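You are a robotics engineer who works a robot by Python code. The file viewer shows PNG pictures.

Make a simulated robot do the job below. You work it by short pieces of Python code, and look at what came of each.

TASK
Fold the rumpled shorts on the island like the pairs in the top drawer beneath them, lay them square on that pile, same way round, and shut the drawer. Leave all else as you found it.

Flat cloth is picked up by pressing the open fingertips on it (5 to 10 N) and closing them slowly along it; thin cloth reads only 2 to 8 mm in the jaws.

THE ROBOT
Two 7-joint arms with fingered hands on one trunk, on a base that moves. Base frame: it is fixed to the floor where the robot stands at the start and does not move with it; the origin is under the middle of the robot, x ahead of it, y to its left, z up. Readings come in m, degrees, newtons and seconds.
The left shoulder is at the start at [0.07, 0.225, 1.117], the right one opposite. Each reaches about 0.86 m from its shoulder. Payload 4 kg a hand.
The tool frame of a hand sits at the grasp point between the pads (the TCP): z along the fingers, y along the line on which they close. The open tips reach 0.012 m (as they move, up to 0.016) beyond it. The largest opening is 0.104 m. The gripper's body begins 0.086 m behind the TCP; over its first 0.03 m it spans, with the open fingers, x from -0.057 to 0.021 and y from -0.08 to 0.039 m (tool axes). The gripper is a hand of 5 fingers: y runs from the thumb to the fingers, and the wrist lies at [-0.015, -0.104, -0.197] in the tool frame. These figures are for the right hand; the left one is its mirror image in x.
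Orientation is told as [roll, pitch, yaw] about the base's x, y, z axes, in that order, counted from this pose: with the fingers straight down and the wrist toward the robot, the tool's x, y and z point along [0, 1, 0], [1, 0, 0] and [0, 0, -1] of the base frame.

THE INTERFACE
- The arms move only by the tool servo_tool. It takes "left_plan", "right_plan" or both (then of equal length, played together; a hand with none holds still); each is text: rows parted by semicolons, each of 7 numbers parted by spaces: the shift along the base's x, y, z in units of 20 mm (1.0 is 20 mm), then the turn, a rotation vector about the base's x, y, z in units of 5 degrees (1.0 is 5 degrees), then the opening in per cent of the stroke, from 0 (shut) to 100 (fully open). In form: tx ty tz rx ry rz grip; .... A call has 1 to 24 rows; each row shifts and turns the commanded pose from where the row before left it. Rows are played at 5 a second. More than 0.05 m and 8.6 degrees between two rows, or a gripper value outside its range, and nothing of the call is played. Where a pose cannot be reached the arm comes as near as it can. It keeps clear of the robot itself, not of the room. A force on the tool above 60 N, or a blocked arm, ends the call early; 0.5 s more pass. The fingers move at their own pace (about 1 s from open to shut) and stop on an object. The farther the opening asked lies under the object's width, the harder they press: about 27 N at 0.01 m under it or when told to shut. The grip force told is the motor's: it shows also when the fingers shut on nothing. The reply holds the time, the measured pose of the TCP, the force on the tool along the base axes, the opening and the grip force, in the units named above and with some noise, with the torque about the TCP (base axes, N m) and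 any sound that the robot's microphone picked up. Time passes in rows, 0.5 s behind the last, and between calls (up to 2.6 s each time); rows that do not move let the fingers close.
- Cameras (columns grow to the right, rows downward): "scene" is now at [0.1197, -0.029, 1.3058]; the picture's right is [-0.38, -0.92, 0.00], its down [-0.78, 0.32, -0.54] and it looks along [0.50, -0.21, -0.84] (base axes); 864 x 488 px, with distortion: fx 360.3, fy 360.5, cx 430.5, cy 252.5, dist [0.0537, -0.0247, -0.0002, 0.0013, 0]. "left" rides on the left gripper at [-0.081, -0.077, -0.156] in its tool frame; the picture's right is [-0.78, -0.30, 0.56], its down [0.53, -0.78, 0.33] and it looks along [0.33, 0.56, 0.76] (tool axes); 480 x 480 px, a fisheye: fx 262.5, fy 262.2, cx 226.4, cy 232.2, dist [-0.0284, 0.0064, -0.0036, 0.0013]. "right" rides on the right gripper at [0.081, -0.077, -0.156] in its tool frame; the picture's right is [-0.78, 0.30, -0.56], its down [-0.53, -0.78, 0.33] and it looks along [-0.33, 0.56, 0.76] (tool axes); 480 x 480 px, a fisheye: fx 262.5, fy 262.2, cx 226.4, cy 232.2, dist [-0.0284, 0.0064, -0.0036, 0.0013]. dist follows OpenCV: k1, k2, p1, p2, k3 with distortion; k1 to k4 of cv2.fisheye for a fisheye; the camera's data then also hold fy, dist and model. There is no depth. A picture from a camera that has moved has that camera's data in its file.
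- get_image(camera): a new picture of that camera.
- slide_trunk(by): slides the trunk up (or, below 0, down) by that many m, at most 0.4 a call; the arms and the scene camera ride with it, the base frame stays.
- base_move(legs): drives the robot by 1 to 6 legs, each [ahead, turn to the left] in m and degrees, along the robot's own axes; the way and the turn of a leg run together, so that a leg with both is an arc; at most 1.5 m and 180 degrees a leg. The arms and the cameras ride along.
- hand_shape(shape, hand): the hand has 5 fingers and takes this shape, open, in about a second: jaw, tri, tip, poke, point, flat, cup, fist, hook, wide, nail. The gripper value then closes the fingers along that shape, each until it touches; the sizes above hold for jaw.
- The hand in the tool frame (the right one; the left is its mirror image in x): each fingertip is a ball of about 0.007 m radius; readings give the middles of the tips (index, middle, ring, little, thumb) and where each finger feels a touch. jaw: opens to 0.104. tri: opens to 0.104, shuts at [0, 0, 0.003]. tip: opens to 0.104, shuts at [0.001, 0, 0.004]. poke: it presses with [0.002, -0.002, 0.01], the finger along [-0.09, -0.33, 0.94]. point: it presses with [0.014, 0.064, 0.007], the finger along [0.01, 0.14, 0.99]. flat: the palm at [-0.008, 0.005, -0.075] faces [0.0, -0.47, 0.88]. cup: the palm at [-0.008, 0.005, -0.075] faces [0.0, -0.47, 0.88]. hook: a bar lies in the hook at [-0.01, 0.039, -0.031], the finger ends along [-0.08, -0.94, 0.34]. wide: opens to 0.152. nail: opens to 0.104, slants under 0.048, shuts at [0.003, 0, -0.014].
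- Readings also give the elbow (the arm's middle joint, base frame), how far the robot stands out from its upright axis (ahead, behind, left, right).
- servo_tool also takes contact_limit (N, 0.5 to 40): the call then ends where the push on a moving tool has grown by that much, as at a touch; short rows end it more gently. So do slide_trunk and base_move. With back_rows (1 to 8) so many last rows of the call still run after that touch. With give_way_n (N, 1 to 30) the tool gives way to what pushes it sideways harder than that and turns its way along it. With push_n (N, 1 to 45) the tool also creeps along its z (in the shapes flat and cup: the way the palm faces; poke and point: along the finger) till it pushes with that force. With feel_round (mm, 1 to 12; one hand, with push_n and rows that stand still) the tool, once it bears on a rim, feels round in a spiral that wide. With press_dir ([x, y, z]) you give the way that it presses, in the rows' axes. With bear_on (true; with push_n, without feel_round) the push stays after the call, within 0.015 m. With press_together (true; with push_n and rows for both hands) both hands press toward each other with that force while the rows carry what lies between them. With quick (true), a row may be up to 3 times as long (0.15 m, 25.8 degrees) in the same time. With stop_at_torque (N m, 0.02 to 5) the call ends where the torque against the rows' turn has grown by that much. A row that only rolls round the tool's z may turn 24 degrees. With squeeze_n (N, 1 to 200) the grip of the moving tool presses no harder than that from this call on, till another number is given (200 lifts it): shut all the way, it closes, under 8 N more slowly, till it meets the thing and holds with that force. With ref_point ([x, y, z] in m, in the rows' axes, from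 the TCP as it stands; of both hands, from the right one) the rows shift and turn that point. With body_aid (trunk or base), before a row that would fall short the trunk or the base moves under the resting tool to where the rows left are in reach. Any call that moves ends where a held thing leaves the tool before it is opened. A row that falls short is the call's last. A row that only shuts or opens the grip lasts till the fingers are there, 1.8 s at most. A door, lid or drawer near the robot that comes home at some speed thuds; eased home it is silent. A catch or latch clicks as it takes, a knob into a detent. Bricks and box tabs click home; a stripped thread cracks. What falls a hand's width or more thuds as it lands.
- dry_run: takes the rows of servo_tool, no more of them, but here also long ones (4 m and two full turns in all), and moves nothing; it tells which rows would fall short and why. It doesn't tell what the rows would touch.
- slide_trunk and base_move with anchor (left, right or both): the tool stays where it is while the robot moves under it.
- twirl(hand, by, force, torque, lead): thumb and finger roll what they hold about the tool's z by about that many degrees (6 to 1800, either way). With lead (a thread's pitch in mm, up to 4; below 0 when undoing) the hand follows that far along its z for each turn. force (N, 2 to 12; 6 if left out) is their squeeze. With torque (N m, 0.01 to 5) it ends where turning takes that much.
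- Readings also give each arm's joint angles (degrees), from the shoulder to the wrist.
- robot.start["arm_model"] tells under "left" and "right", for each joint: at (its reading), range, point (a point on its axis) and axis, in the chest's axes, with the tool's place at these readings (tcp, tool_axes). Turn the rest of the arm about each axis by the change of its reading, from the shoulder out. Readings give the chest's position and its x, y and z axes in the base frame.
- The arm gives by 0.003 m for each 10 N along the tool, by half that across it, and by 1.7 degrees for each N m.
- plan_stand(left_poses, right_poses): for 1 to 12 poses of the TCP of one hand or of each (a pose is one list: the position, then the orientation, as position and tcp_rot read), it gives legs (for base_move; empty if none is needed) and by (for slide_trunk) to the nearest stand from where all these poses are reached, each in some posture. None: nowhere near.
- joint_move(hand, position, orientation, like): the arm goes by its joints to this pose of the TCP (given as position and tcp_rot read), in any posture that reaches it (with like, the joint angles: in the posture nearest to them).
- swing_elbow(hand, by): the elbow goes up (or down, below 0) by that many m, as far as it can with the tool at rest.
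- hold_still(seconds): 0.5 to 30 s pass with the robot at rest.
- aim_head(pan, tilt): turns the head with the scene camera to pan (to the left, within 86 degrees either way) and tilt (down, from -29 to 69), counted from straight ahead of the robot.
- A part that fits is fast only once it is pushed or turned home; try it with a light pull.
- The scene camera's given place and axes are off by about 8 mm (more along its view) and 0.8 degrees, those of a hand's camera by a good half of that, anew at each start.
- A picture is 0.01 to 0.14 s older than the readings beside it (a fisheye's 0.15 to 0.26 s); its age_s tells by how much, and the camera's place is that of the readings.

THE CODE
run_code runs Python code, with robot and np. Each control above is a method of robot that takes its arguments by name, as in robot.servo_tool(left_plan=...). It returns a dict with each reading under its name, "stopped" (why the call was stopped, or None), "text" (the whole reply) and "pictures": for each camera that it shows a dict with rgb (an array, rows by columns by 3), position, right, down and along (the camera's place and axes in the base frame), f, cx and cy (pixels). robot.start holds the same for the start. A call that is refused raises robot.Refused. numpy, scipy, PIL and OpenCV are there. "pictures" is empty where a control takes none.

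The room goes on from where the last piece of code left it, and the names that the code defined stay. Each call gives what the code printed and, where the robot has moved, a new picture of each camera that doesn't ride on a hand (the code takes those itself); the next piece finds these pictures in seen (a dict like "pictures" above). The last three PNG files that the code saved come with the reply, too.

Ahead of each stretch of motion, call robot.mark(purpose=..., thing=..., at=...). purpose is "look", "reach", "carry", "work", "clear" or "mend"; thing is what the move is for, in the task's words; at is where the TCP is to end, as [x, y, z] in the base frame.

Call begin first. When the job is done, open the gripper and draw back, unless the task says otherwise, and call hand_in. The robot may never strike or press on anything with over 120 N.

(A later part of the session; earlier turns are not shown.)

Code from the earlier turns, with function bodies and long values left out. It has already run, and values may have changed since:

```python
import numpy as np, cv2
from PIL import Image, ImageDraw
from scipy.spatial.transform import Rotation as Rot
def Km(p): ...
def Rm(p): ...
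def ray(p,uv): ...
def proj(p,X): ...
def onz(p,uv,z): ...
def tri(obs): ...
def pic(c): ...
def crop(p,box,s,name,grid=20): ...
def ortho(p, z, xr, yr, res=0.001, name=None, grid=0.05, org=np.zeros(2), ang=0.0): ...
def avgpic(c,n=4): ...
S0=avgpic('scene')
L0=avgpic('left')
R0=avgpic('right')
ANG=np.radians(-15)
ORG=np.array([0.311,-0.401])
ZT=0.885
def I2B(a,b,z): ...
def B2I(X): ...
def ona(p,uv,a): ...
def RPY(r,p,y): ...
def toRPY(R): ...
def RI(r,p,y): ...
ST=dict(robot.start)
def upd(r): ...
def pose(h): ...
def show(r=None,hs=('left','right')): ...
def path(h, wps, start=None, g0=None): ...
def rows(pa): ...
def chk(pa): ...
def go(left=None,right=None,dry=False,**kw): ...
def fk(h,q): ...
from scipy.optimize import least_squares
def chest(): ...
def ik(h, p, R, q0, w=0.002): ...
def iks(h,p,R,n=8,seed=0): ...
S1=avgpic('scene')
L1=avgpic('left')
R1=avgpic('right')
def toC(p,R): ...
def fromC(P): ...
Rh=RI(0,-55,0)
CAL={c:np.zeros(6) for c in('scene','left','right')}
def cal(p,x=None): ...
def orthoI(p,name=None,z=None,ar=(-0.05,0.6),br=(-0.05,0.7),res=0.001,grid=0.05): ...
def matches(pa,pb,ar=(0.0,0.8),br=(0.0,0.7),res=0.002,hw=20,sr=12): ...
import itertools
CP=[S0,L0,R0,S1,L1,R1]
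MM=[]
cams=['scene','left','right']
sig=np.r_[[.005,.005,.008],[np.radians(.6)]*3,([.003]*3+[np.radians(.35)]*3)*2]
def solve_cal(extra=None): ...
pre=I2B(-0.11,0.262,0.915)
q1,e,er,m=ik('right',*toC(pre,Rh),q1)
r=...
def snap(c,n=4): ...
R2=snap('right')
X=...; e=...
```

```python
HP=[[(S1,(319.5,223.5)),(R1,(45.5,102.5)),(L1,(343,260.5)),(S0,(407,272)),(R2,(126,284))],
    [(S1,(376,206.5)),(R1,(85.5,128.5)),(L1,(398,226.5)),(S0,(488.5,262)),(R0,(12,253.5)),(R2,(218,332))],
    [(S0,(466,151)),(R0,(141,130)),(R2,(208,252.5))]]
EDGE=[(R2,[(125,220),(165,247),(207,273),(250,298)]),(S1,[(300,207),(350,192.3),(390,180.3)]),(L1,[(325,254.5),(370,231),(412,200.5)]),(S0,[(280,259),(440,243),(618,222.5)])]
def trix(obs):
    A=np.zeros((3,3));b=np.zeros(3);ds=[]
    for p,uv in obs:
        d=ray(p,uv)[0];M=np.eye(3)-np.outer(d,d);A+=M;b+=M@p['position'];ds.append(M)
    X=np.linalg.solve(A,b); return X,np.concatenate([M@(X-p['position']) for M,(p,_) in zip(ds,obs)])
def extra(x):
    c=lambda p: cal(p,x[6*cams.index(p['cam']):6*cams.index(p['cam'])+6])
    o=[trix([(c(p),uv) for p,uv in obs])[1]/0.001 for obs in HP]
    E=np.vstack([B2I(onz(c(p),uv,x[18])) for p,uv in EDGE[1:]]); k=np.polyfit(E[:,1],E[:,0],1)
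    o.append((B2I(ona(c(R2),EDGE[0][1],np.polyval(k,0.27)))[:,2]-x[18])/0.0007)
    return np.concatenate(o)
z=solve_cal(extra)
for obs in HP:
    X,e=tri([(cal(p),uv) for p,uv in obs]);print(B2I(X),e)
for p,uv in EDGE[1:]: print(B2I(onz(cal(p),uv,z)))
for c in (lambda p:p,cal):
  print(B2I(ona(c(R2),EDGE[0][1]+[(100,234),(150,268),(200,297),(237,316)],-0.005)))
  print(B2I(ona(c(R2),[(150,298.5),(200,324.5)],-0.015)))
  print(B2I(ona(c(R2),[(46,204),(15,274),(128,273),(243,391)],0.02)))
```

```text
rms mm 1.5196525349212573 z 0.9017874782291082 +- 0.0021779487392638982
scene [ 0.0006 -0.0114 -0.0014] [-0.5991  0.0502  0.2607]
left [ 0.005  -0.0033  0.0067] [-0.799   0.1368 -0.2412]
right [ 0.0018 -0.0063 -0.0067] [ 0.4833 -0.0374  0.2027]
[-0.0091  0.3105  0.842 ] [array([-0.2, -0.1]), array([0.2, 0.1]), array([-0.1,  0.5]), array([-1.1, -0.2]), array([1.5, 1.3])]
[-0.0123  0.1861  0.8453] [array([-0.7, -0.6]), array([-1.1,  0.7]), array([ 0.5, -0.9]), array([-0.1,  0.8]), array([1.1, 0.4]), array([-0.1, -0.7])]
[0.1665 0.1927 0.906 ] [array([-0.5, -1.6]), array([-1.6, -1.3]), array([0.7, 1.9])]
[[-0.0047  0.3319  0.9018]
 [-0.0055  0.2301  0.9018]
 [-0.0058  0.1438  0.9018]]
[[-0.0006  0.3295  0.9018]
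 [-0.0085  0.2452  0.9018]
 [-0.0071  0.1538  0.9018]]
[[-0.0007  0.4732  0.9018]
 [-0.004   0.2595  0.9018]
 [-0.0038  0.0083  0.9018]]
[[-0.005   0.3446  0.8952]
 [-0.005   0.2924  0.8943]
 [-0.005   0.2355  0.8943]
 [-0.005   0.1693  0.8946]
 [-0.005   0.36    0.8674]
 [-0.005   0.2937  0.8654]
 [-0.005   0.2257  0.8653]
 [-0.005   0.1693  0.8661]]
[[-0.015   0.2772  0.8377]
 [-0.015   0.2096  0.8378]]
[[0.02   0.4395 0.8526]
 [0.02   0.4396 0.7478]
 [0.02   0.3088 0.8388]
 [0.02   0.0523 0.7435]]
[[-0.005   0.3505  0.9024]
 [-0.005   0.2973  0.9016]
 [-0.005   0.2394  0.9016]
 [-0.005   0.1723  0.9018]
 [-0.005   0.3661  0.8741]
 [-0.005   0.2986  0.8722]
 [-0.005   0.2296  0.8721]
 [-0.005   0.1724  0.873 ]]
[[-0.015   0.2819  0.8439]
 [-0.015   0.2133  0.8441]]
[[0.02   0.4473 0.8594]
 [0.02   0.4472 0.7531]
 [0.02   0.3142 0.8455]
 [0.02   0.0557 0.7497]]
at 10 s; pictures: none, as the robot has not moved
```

```python
ZT=0.900
Rh=RI(0,-83,0)
r=go(right=[(7,I2B(-0.05,0.262,0.839),Rh,29),(2,I2B(-0.012,0.262,0.839),None,29),(15,I2B(-0.31,0.262,0.841),None,0)],dry=True)
q=np.array(ST['right_joint angles'])
for a in (-0.012,-0.15,-0.25,-0.31):
    q,e,er,m=ik('right',*toC(I2B(a,0.262,0.84),Rh),q); print(a,q.round(),round(e,4),round(m),B2I(fromC(fk('right',q)[2][[3,5]])).round(2).tolist())
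```

```text
{'right': (24, np.float64(0.051), np.float64(4.0))}
right hand would fall short: row 9, 10, 11, 12 (row 9: the arm is stretched; short by 0.013 m and 0.0 degrees; another posture of the arm reaches the last pose; with body_aid the robot looks for a place from which the rows are in reach)
right fingertips at the last pose, as now bent (base frame): [[0.091, -0.064, 0.898], [0.088, -0.08, 0.899], [0.079, -0.096, 0.899], [0.057, -0.105, 0.9], [0.075, -0.065, 0.782]]
-0.012 [  34.  -12.  -67.    8. -112.  -82.  161.] 0.0039 6 [[-0.4, 0.16, 1.01], [-0.22, 0.25, 0.77]]
-0.15 [  16.   10.  -73.   57. -109.  -86.  135.] 0.0 29 [[-0.49, 0.04, 0.95], [-0.36, 0.25, 0.76]]
-0.25 [   4.   14.  -72.   69. -118.  -89.  129.] 0.0 26 [[-0.56, 0.02, 0.94], [-0.46, 0.25, 0.76]]
-0.31 [  -3.   15.  -73.   73. -122.  -93.  127.] 0.0 22 [[-0.6, 0.01, 0.94], [-0.52, 0.25, 0.76]]
at 10 s; pictures: scene
```

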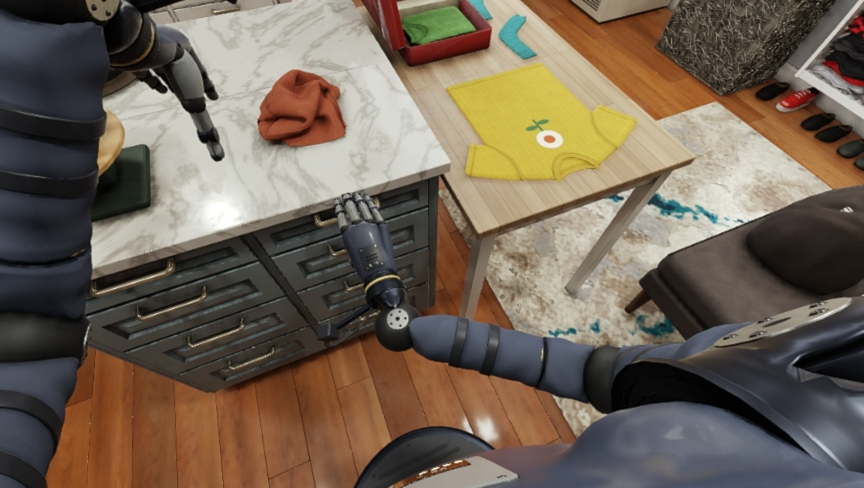

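```python
Rh=RI(0,-75,0)
r=go(right=[(7,I2B(-0.05,0.262,0.839),Rh,29),(2,I2B(-0.012,0.262,0.839),None,29),(15,I2B(-0.31,0.262,0.841),None,0)],dry=True)
if 'fall short' not in r['text']:
    r=go(right=[(5,I2B(-0.075,0.262,0.848),RI(0,-72,0),35),(3,I2B(-0.04,0.262,0.839),Rh,27)])
    print(ST['right_fingertips'])
    R3=snap('right'); L3=snap('left')
    im=crop(R3,(120,200,320,380),6,'a.png',10)
    crop(L3,(305,190,435,310),8,'b.png',10)
```

```text
{'right': (24, np.float64(0.051), np.float64(2.9))}
every row is in reach
right fingertips at the last pose, as now bent (base frame): [[0.099, -0.066, 0.896], [0.095, -0.082, 0.897], [0.087, -0.098, 0.898], [0.065, -0.107, 0.901], [0.067, -0.063, 0.783]]
stopped: None
left I [-0.0729  0.3826  1.1641] rpyI [-0.1  0.   0.1] F [0.0, 0.1, 0.3] gap 0.1035 gf 0.1 elbI [-0.288  0.58   1.134] q [63.2, 11.2, -35.2, 101.0, 25.9, -115.1, 40.8]
right I [-0.039   0.2648  0.8408] rpyI [  0.9 -75.1  -0.8] F [1.2, 0.0, 0.6] gap 0.0283 gf 0.0 elbI [-0.442  0.076  0.97 ] q [24.3, 3.6, -63.7, 46.5, -107.3, -69.5, 140.0]
base I [-0.6583  0.3013] -15.2 chest z 1.2677 t 12.2
[[0.0055, 0.0167, 0.0027], [-0.0108, 0.0201, 0.0035], [-0.0265, 0.022, 0.0004], [-0.0419, 0.0234, -0.0126], [0.0006, -0.0165, 0.0016]]
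at 12 s; pictures: scene, a.png, b.png
```

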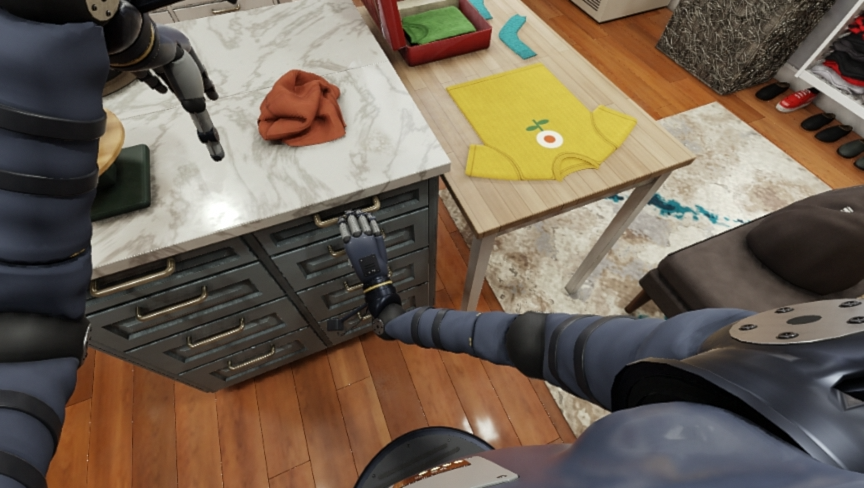

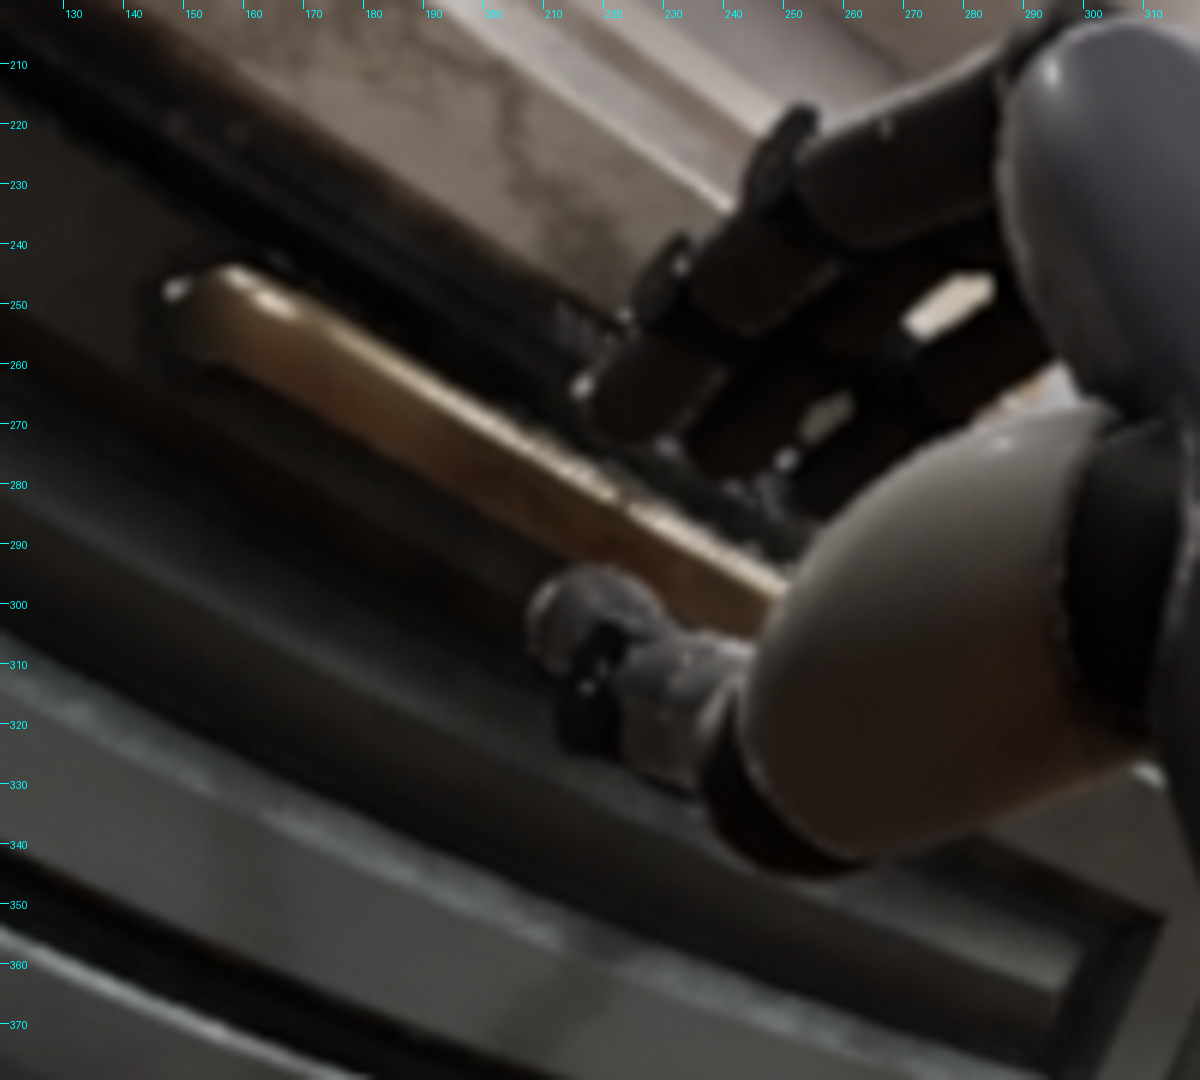

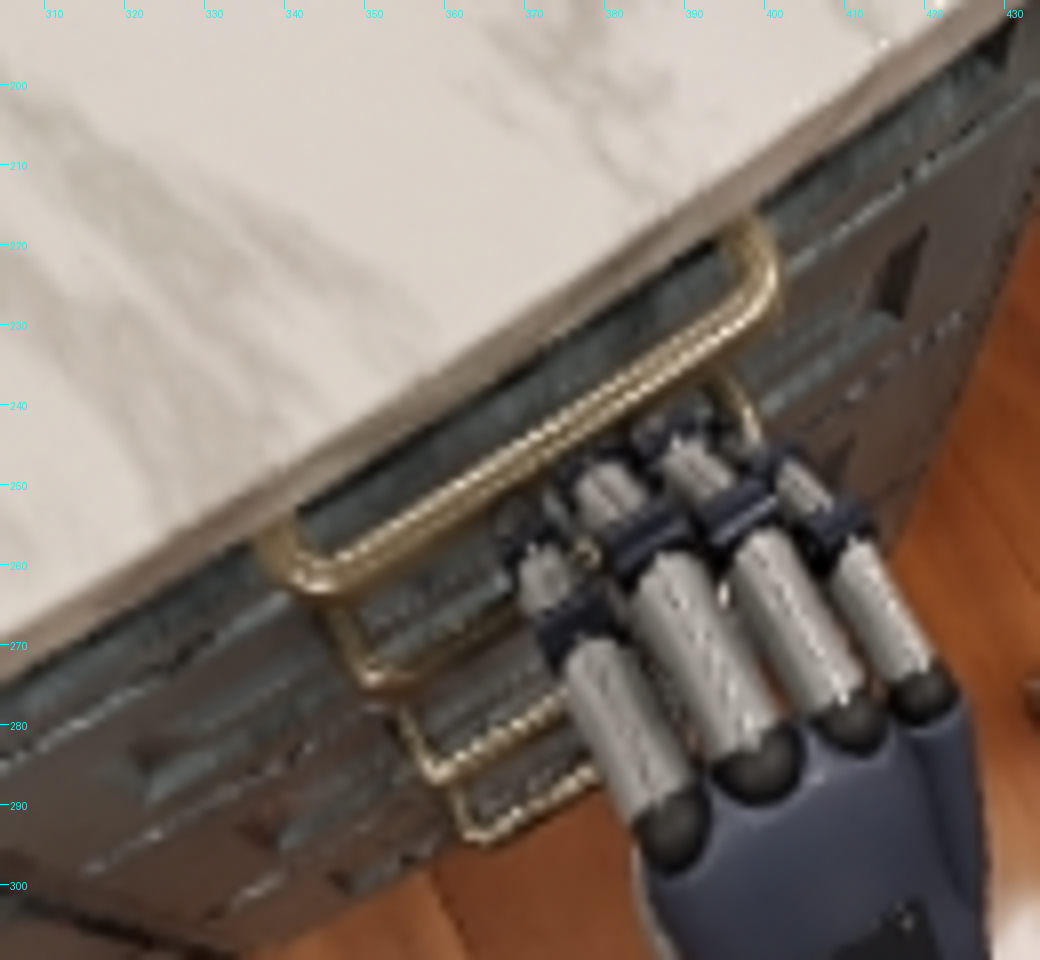

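```python
def tips(h):
    p,R=pose(h); return p+np.array(ST[h+'_fingertips'])@R.T
T=tips('right'); print(B2I(T))
print(proj(R3,T)[[0,4]],proj(cal(R3),T)[[0,4]])
for c in (lambda p:p,cal):
    print(B2I(ona(c(R3),[(180,264.5),(210,283),(235,297)],-0.012)))
    print(B2I(ona(c(R3),[(180,226),(210,246)],-0.005)))
print(B2I(onz(cal(L3),[(370,246.5)],0.843)), proj(cal(L3),T))
```

```text
[[-0.0321  0.2703  0.8563]
 [-0.0304  0.254   0.8593]
 [-0.0329  0.2383  0.8619]
 [-0.0451  0.2228  0.8665]
 [-0.0417  0.2655  0.8244]]
[[222.1723 256.3595]
 [214.1892 297.9316]] [[220.333  265.7523]
 [212.6694 306.0926]]
[[-0.012   0.2909  0.8377]
 [-0.012   0.2611  0.837 ]
 [-0.012   0.2342  0.837 ]]
[[-0.005   0.3048  0.8663]
 [-0.005   0.2735  0.8659]]
[[-0.012   0.2943  0.8442]
 [-0.012   0.2633  0.8435]
 [-0.012   0.2356  0.8435]]
[[-0.005   0.3087  0.874 ]
 [-0.005   0.2762  0.8735]]
[[-0.0143  0.2535  0.843 ]] [[366.6749 257.8259]
 [373.7447 251.6385]
 [381.6952 247.5765]
 [392.3851 247.8208]
 [372.385  264.8338]]
at 12 s; pictures: none, as the robot has not moved
```

```python
r=go(right=[(4,I2B(-0.013,0.264,0.8405),Rh,27)],contact_limit=8)
r=go(right=[(1,None,None,0),(2,None,None,0)]); print(r['text'])
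R3=snap('right'); im=crop(R3,(120,200,320,380),5,'a.png',10)
```

```text
stopped: None
left I [-0.0726  0.3836  1.165 ] rpyI [-0.1  0.   0.1] F [0.1, -0.4, 0.6] gap 0.1035 gf 0.0 elbI [-0.288  0.58   1.134] q [63.2, 11.2, -35.2, 101.0, 26.0, -115.1, 40.8]
right I [-0.0157  0.2624  0.838 ] rpyI [  0.8 -75.2  -0.6] F [-3.8, 0.1, -0.2] gap 0.0279 gf 0.0 elbI [-0.422  0.096  0.98 ] q [28.2, 0.2, -64.0, 37.3, -107.6, -69.6, 144.9]
base I [-0.6583  0.3013] -15.2 chest z 1.2668 t 13.6
stopped: None
left I [-0.0724  0.3826  1.1639] rpyI [-0.1  0.   0.1] F [0.6, -1.7, -0.4] gap 0.1035 gf 0.1 elbI [-0.288  0.58   1.134] q [63.2, 11.2, -35.2, 101.0, 26.0, -115.1, 40.8]
right I [-0.0131  0.2621  0.839 ] rpyI [ -2.  -75.1   1.7] F [2.2, -0.5, 2.1] gap 0.003 gf 27.4 elbI [-0.418  0.094  0.979] q [28.5, -0.1, -63.9, 36.9, -107.5, -69.4, 144.2]
base I [-0.6583  0.3013] -15.2 chest z 1.2675 t 15.7
clock: 15.7
left_position: [0.3401, -0.0127, 1.1639]
left_tcp_rot: [-0.1, 0.0, -14.9]
left_force: [0.6, -1.7, -0.4]
left_mean force: [-0.1, -0.16, 0.03]
left_ft_torque: [0.03, 0.01, -0.02]
left_finger_gap: 0.1035
left_grasp_force: 0.1
left_shape: jaw
left_fingertips: [[-0.0061, 0.0574, 0.0027], [0.0106, 0.0593, 0.0037], [0.0277, 0.0594, 0.0001], [0.0425, 0.0566, -0.0195], [-0.0003, -0.0585, 0.0017]]
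left_joint angles: [63.2, 11.2, -35.2, 101.0, 26.0, -115.1, 40.8]
left_elbow: [0.1827, 0.2336, 1.134]
right_position: [0.3662, -0.1444, 0.839]
right_tcp_rot: [-2.0, -75.1, -13.3]
right_force: [2.2, -0.5, 2.1]
right_mean force: [-0.35, 0.13, 1.59]
right_ft_torque: [-0.34, 0.05, -0.18]
right_finger_gap: 0.003
right_grasp_force: 27.4
right_shape: jaw
right_fingertips: [[0.0072, 0.0083, 0.0036], [-0.0121, 0.0089, 0.0034], [-0.0268, 0.0117, -0.0008], [-0.0435, 0.0075, -0.012], [-0.0001, -0.0073, 0.002]]
right_touch: [[0.0069, 0.0072, -0.0022], [-0.0118, 0.0057, -0.0015], [-0.0267, 0.0069, -0.0029], [-0.044, 0.0059, -0.0079], [0.0016, -0.0042, -0.0026]]
right_joint angles: [28.5, -0.1, -63.9, 36.9, -107.5, -69.4, 144.2]
right_elbow: [-0.0688, -0.2019, 0.9791]
right joints allow a turn about the tool's z of: [20.0, -90.0]
trunk travel left (down, up): [-0.762, 0.178]
robot x, y, heading: [-0.2469, 0.0604, -15.2]
stands out: [0.659, 0.27, 0.346, 0.308]
chest position: [-0.2432, 0.0612, 1.2675]
chest axes: [[0.9657, -0.2598, -0.0003], [0.2598, 0.9657, -0.0001], [0.0003, 0.0, 1.0]]
head pan, tilt: [-22.4, 57.4]
at 16 s; pictures: scene, a.png
```

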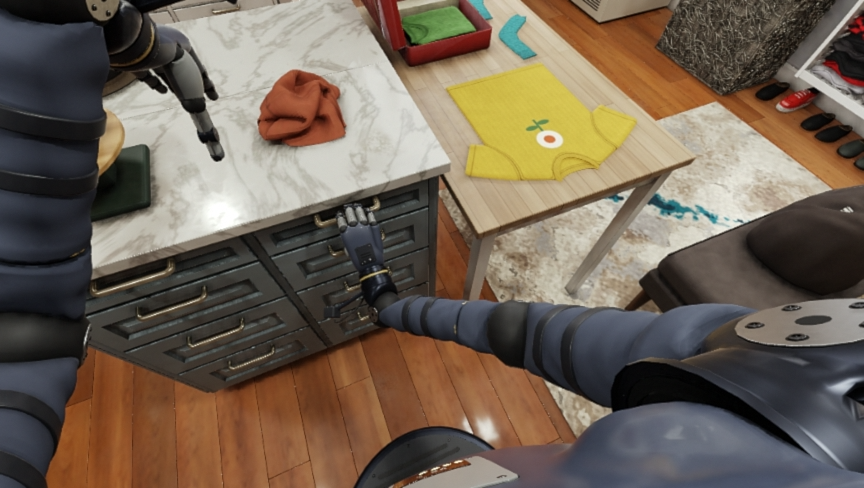

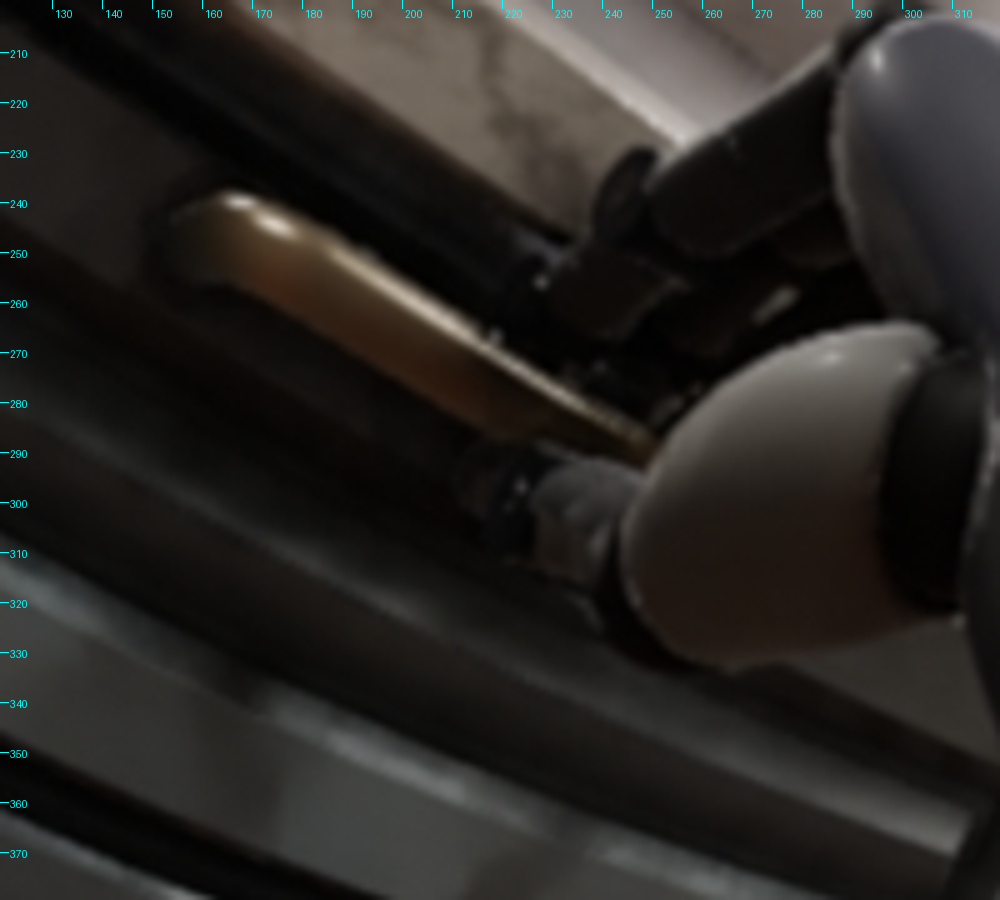

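```python
pI=B2I(pose('right')[0])
robot.mark(purpose='work',thing='top drawer',at=[float(v) for v in I2B(pI[0]-0.25,pI[1],pI[2])])
r=go(right=[(3,I2B(pI[0]-0.02,pI[1],pI[2]),None,0),(12,I2B(pI[0]-0.23,pI[1],pI[2]),None,0),(3,I2B(pI[0]-0.25,pI[1],pI[2]),None,0)]); print(r['text'][:300]); print(r.get('right_touch'))
S4=snap('scene');L4=snap('left')
crop(S4,(230,140,500,380),4,'a.png',20)
crop(L4,(240,170,480,420),4,'b.png',20)
```

```text
stopped: None
left I [-0.0725  0.3829  1.1639] rpyI [-0.1  0.   0.1] F [0.1, 0.0, -0.1] gap 0.1035 gf 0.0 elbI [-0.288  0.58   1.134] q [63.2, 11.2, -35.2, 101.0, 26.0, -115.1, 40.8]
right I [-0.2645  0.2637  0.8376] rpyI [ -2.5 -75.    2.3] F [3.4, 2.4, 1.8] gap 0.0021 gf 27.9 elbI [-0.58  -0.     0.945] q [-0.6, 17.0, -70.3, 79.6, -113.8, -82.1, 122.2]
base I [-0.6583  0.3013] -15.2 chest z 1.2675 t 19.6
clock: 19.6
left_position: [0.3401, -0.0124, 1.1639]
left_tcp_rot: [-0.1, 0.0, -14.9]
left_force: [0.1, 0.0, -0.1]
left_ft_torque: [0.02, 0.0, 0.03]
left_finger_gap: 0.1035
left_grasp_force: 0.0
left_shape: jaw
left_fingertips: [[-0.0061, 0.0574, 0.0027], [0.0106, 0.0593, 0.0037], [0.0277, 0.0594, 0
[[0.0076, 0.0062, -0.0025], [-0.0114, 0.0051, -0.0007], [-0.0273, 0.0061, -0.0029], [-0.0444, 0.0062, -0.0077], [0.0003, -0.0049, -0.0025]]
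at 20 s; pictures: scene, a.png, b.png
```

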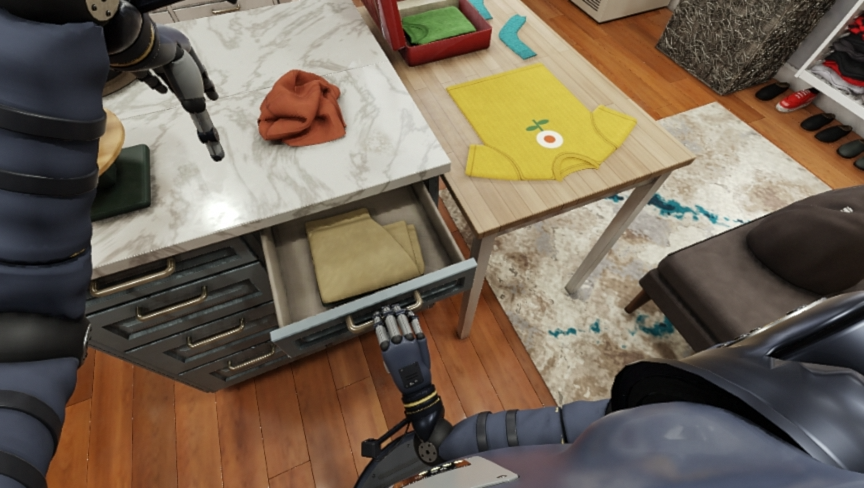

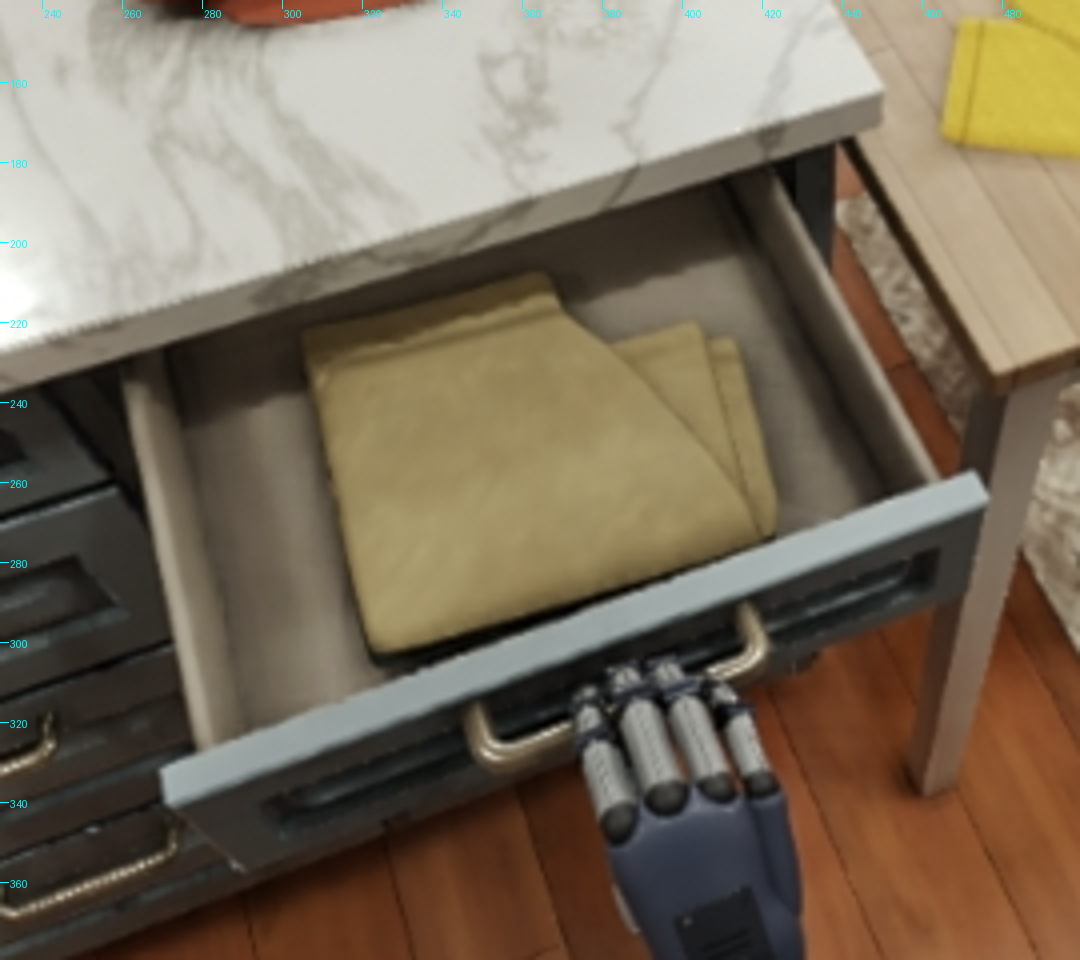

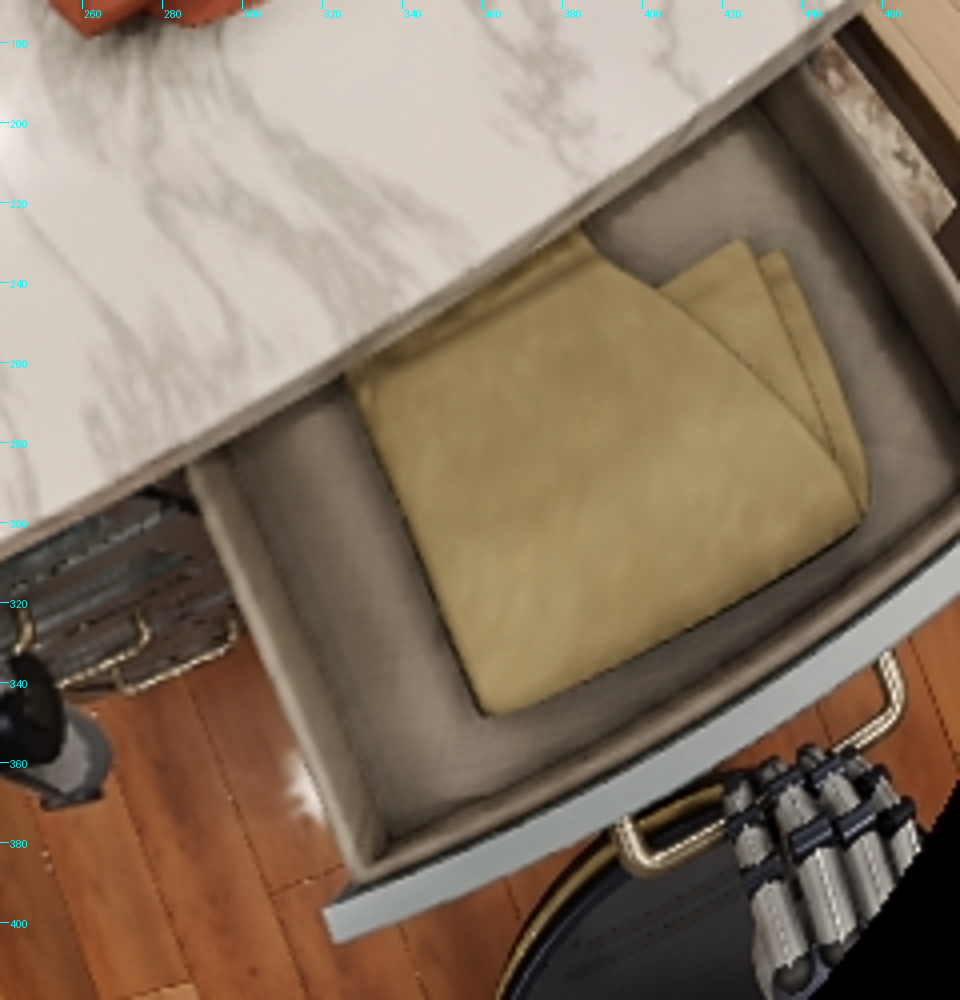

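```python
S4=snap('scene',10);L4=snap('left',10)
for s,l in [((403.5,220),(425,229.5)),((413,224),(434.5,232.5)),((323,302),(361,347.5)),((421,274),(455,299)),((384,225),(405,241))]:
    X,e=tri([(cal(S4),s),(cal(L4),l)]);print(B2I(X),e)
def enh(im,lo=0.5,hi=99.5):
    a=np.array(im).astype(float); l,h=np.percentile(a,lo),np.percentile(a,hi); return Image.fromarray(np.clip((a-l)/(h-l)*255,0,255).astype(np.uint8))
enh(orthoI(cal(S4),None,0.795,(-0.25,0.06),(0.05,0.45),0.0004)).save('a.png')
enh(orthoI(cal(L4),None,0.795,(-0.25,0.06),(0.05,0.45),0.0004)).save('b.png')
enh(crop(S4,(295,195,435,320),9,'c.png',10)).save('c.png')
```

```text
[-0.0385  0.1333  0.7993] [array([ 0.1, -0.1]), array([-0.1,  0.1])]
[-0.0539  0.1166  0.7937] [array([-0.1,  0.1]), array([ 0.1, -0.2])]
[-0.1676  0.3535  0.798 ] [array([-0.2,  0.1]), array([ 0.2, -0.1])]
[-0.1857  0.1501  0.7996] [array([-0.4,  0.3]), array([ 0.3, -0.4])]
[-0.0322  0.1802  0.7952] [array([-0.5,  0.3]), array([ 0.4, -0.5])]
at 20 s; pictures: a.png, b.png, c.png
```

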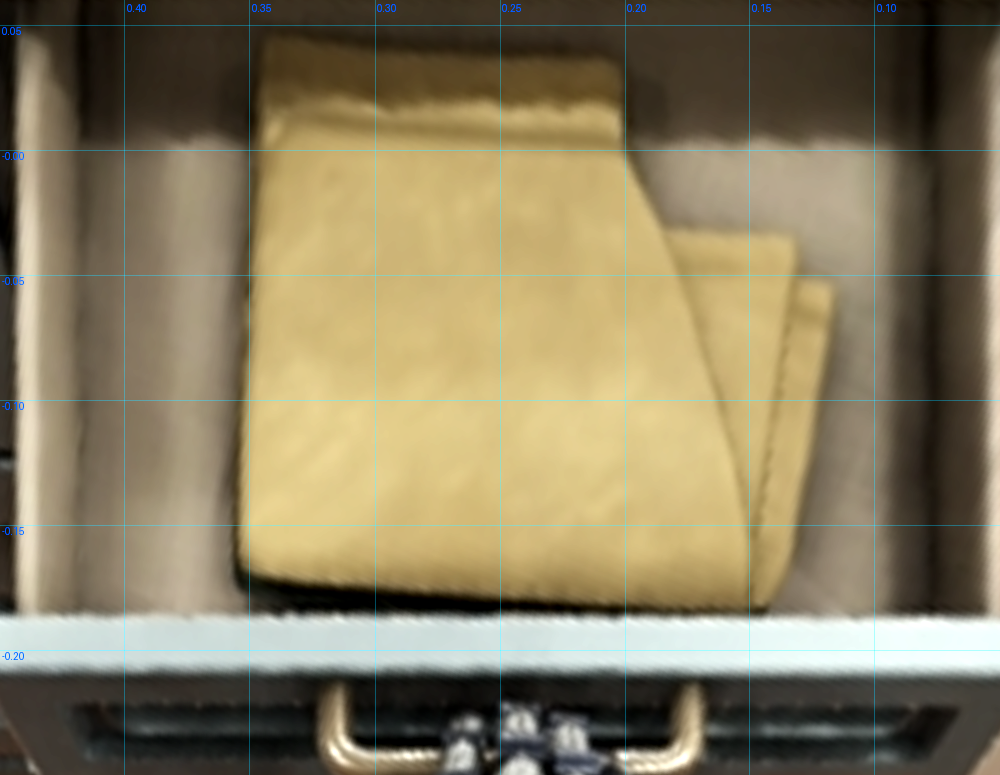

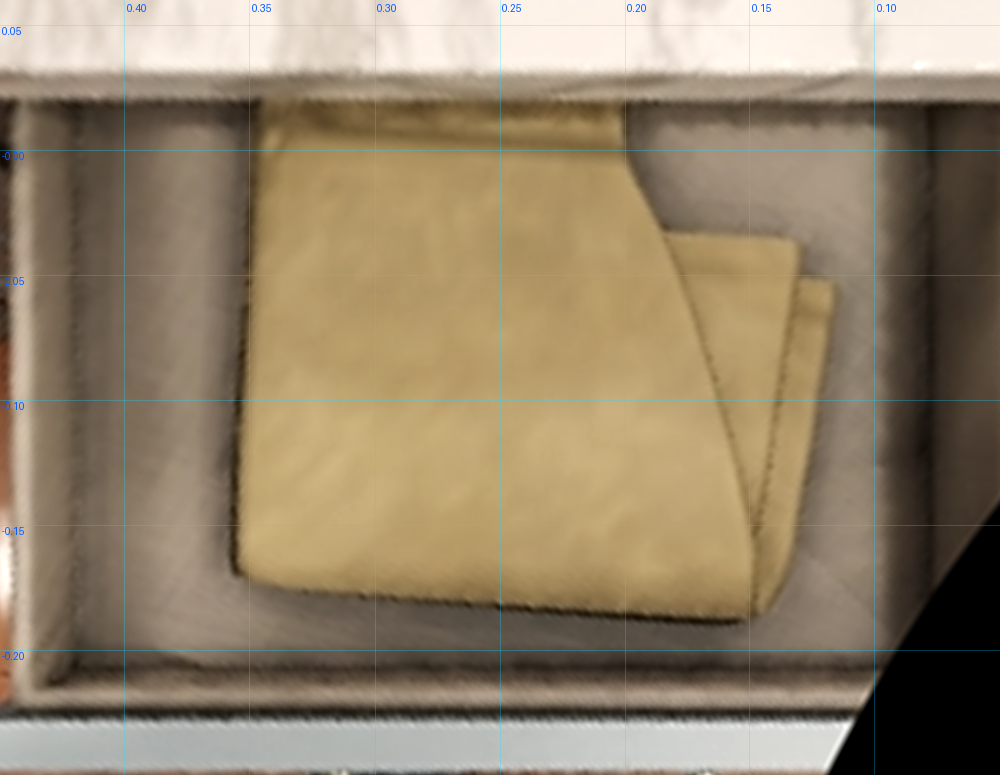

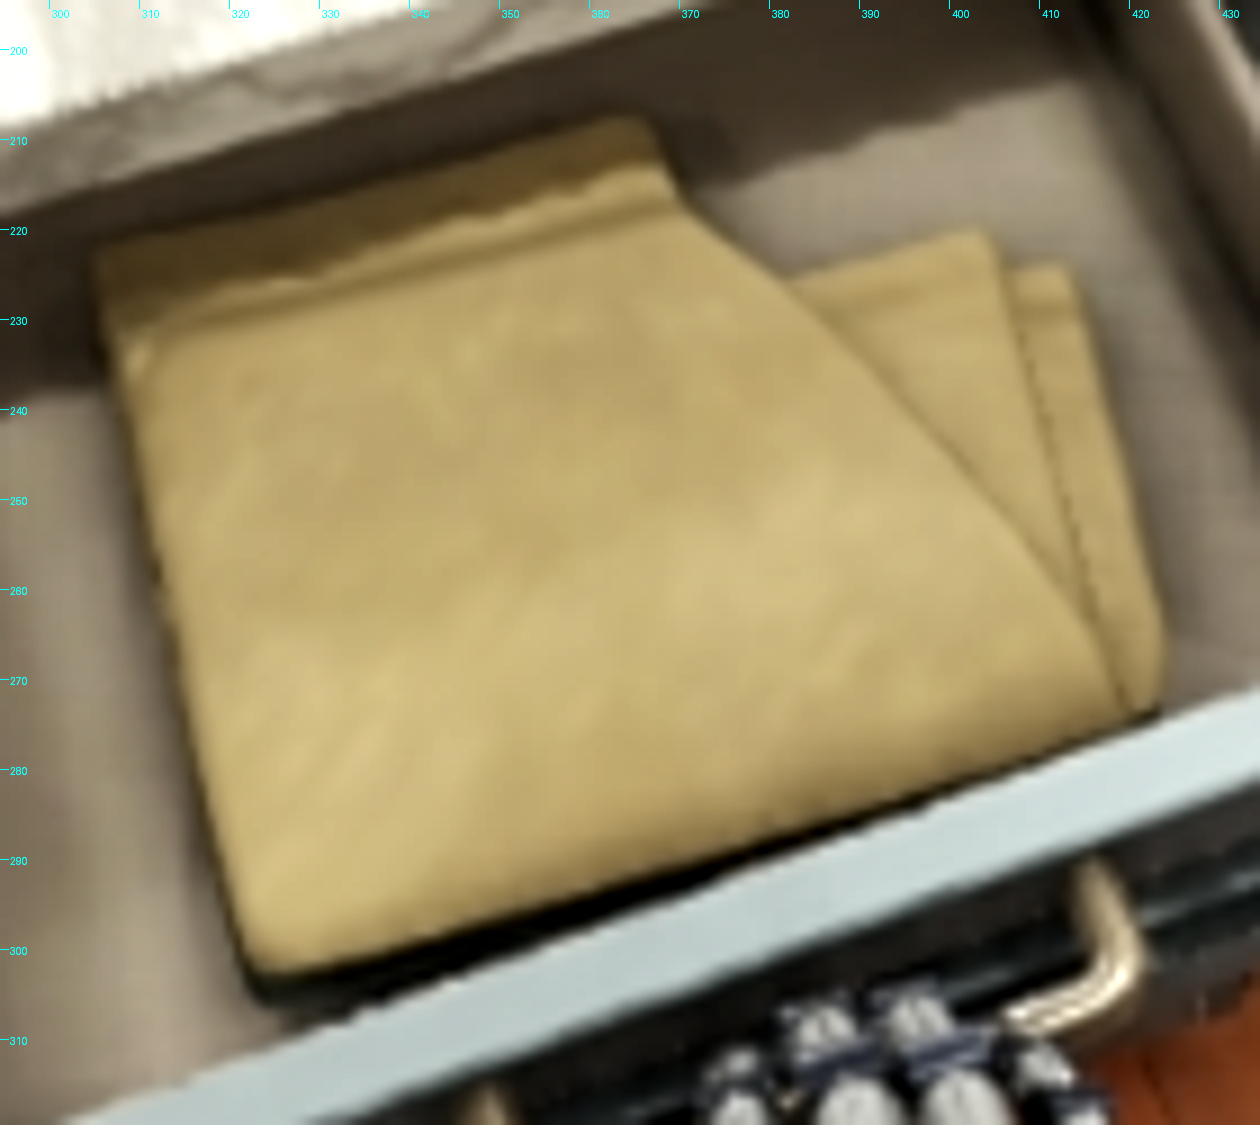

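```python
PILE_S,PILE_L=S4,L4
pI=B2I(pose('right')[0]); HAND_OPEN251=pI.copy()
robot.mark(purpose='work',thing='top drawer',at=[float(v) for v in I2B(-0.088,0.2625,pI[2])])
r=go(right=[(2,I2B(pI[0]+0.015,pI[1],pI[2]),None,0),(8,I2B(-0.105,0.2625,pI[2]),None,0),(3,I2B(-0.088,0.2625,pI[2]),None,0)])
robot.mark(purpose='clear',thing='top drawer',at=[float(v) for v in I2B(-0.16,0.12,1.10)])
w=[(3,None,None,42),(3,I2B(-0.135,0.26,0.845),RI(0,-73,0),55),(5,I2B(-0.165,0.22,0.95),RI(0,-52,0),70),(7,I2B(-0.17,0.12,1.08),RI(0,-25,0),70)]
r=go(right=w,dry=True)
if 'fall short' not in r['text']: r=go(right=w)
```

```text
stopped: None
left I [-0.0727  0.3827  1.1643] rpyI [-0.1  0.   0.1] F [0.0, -0.9, -0.7] gap 0.1035 gf 0.1 elbI [-0.288  0.58   1.134] q [63.2, 11.2, -35.2, 101.0, 26.0, -115.1, 40.8]
right I [-0.0884  0.2618  0.839 ] rpyI [ -3.6 -75.1   2.7] F [-3.5, 0.7, 1.3] gap 0.0017 gf 27.4 elbI [-0.476  0.048  0.957] q [18.2, 8.0, -64.9, 57.8, -106.8, -71.7, 132.8]
base I [-0.6583  0.3013] -15.2 chest z 1.2662 t 22.6
{'right': (18, np.float64(0.0286), np.float64(4.2))}
every row is in reach
right fingertips at the last pose, as now bent (base frame): [[0.187, -0.237, 1.078], [0.183, -0.253, 1.079], [0.18, -0.27, 1.084], [0.169, -0.284, 1.093], [0.173, -0.24, 1.075]]
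stopped: None
left I [-0.0723  0.3825  1.164 ] rpyI [-0.1  0.   0.1] F [-0.4, -0.6, -0.1] gap 0.1035 gf 0.1 elbI [-0.288  0.58   1.134] q [63.2, 11.2, -35.2, 101.0, 25.9, -115.1, 40.8]
right I [-0.1685  0.1188  1.0823] rpyI [  1.3 -25.   -0.8] F [0.0, -0.4, 0.3] gap 0.0757 gf 0.1 elbI [-0.466 -0.114  1.024] q [22.7, 36.7, -27.5, 142.4, 7.1, -90.9, 45.6]
base I [-0.6583  0.3013] -15.2 chest z 1.266 t 28.4
at 28 s; pictures: scene
```

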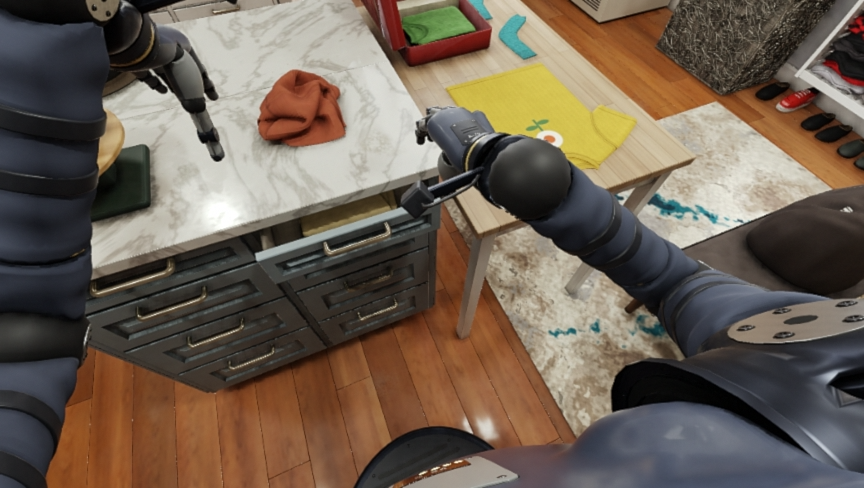

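```python
robot.mark(purpose='reach',thing='shorts',at=[float(v) for v in I2B(0.14,0.12,1.08)])
r=upd(robot.base_move(legs=[[0.31,0]])); show(r)
r=upd(robot.aim_head(pan=0,tilt=52))
S5=snap('scene',8);L5=snap('left',8);R5=snap('right',8)
Image.fromarray(np.hstack([L5['rgb'],R5['rgb']])).resize((1920,960),Image.BICUBIC).save('a.png')
```

```text
stopped: None
left I [0.2286 0.3865 1.165 ] rpyI [ 0.  -0.1  0.3] F [-0.9, 0.5, 0.1] gap 0.1035 gf 0.0 elbI [0.014 0.583 1.137] q [63.2, 11.2, -35.2, 101.0, 26.0, -115.1, 40.8]
right I [0.1342 0.1215 1.081 ] rpyI [  1.3 -25.   -0.7] F [-1.1, -0.1, 0.3] gap 0.0757 gf 0.1 elbI [-0.157 -0.112  1.025] q [22.7, 36.6, -27.6, 142.4, 6.9, -90.9, 45.6]
base I [-0.3492  0.3032] -14.7 chest z 1.2676 t 30.6
at 32 s; pictures: scene, a.png
```

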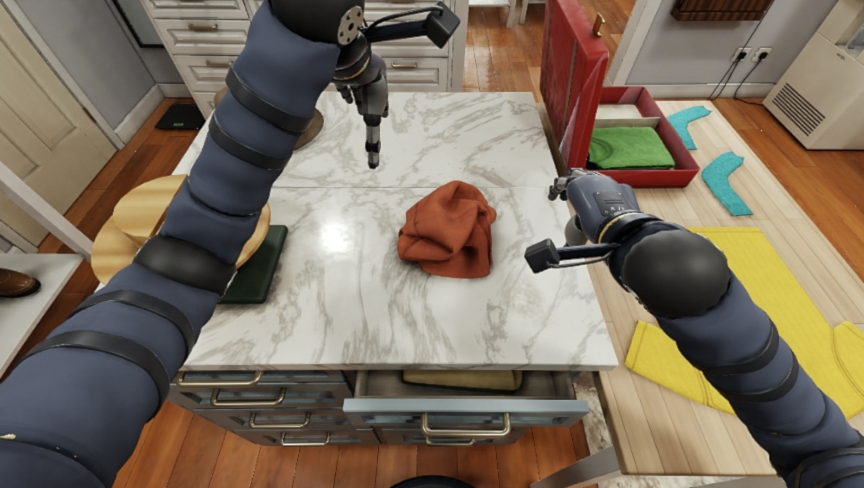

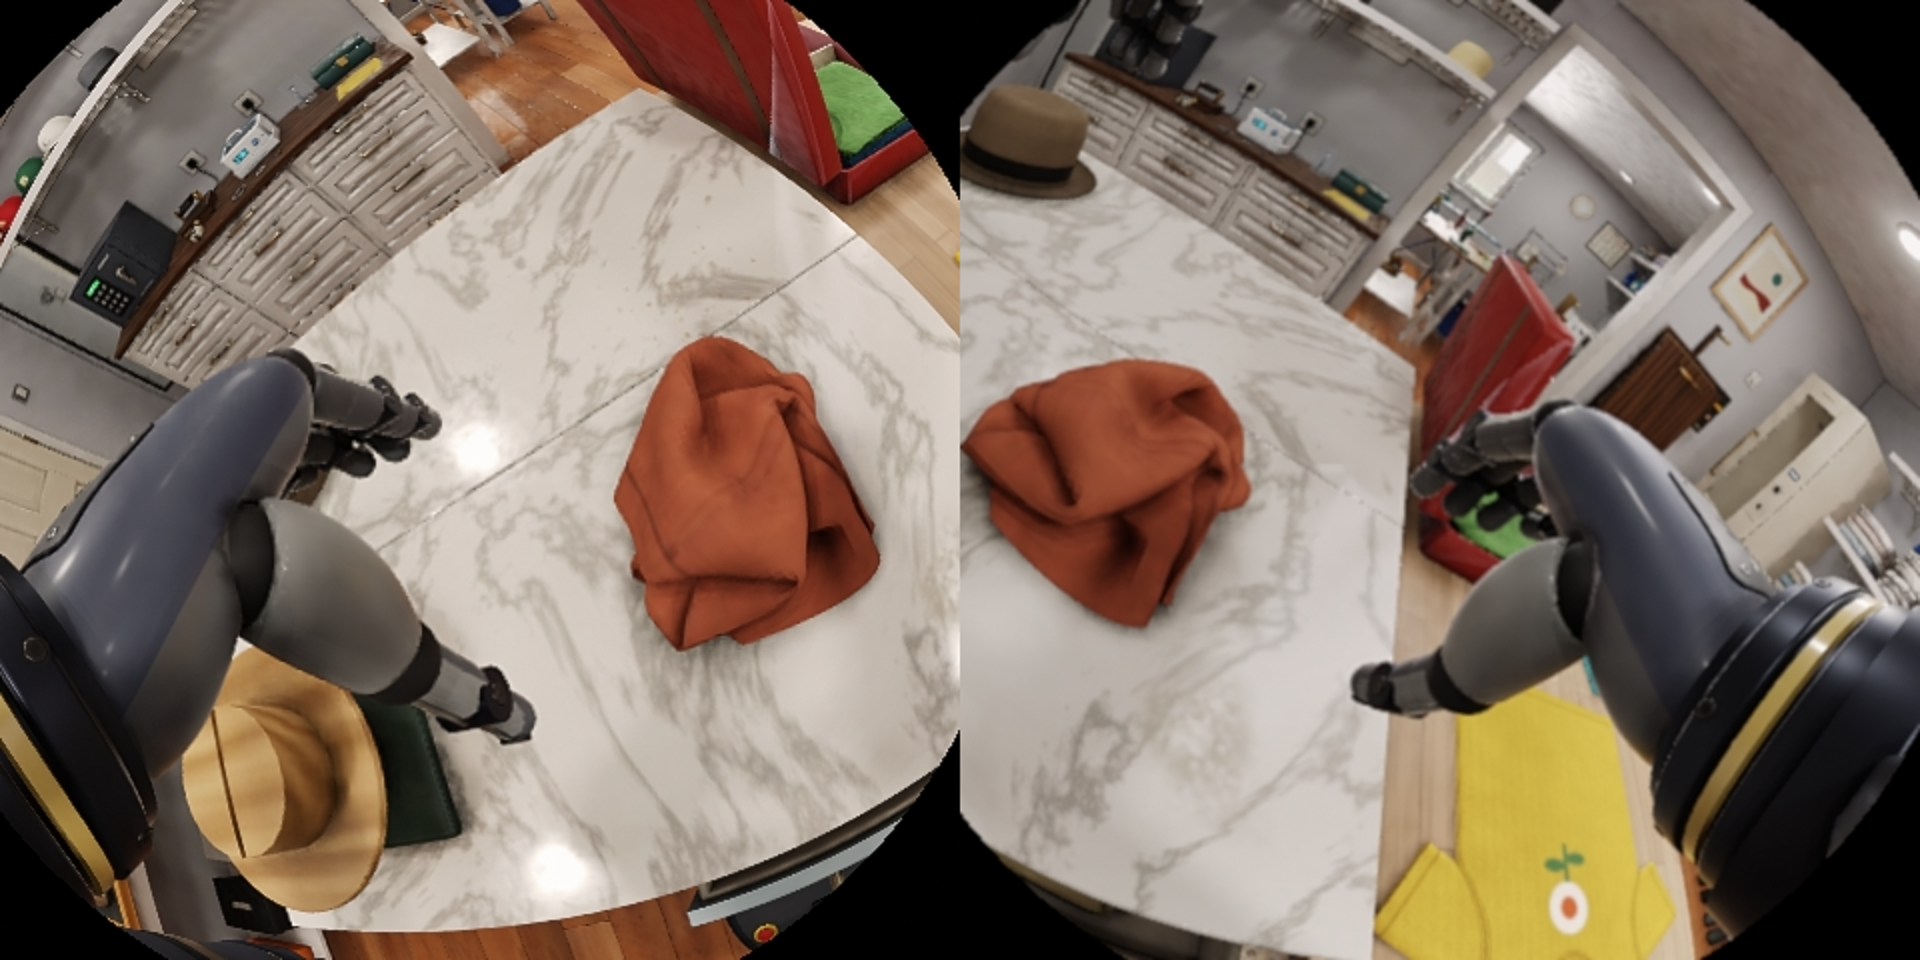

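```python
def det(p,box,s,name,grid=10):
    g=p['rgb'][...,0].astype(np.float32); b=cv2.GaussianBlur(g,(0,0),4); g2=cv2.GaussianBlur(g,(0,0),0.6)
    o=np.clip(0.7*b+ (g2-b)*5+20,0,255).astype(np.uint8)
    q={'rgb':np.dstack([o]*3)}; return crop(q,box,s,name,grid)
def both(p,box,s,name,grid=10):
    a=crop(p,box,s,name,grid); b=det(p,box,s,name,grid); Image.fromarray(np.hstack([np.array(a),np.array(b)])).save(name)
both(L5,(298,160,448,335),6,'a.png')
both(R5,(0,170,155,320),6,'b.png')
both(S5,(390,172,505,285),8,'c.png')
```

```text
at 32 s; pictures: a.png, b.png, c.png
```

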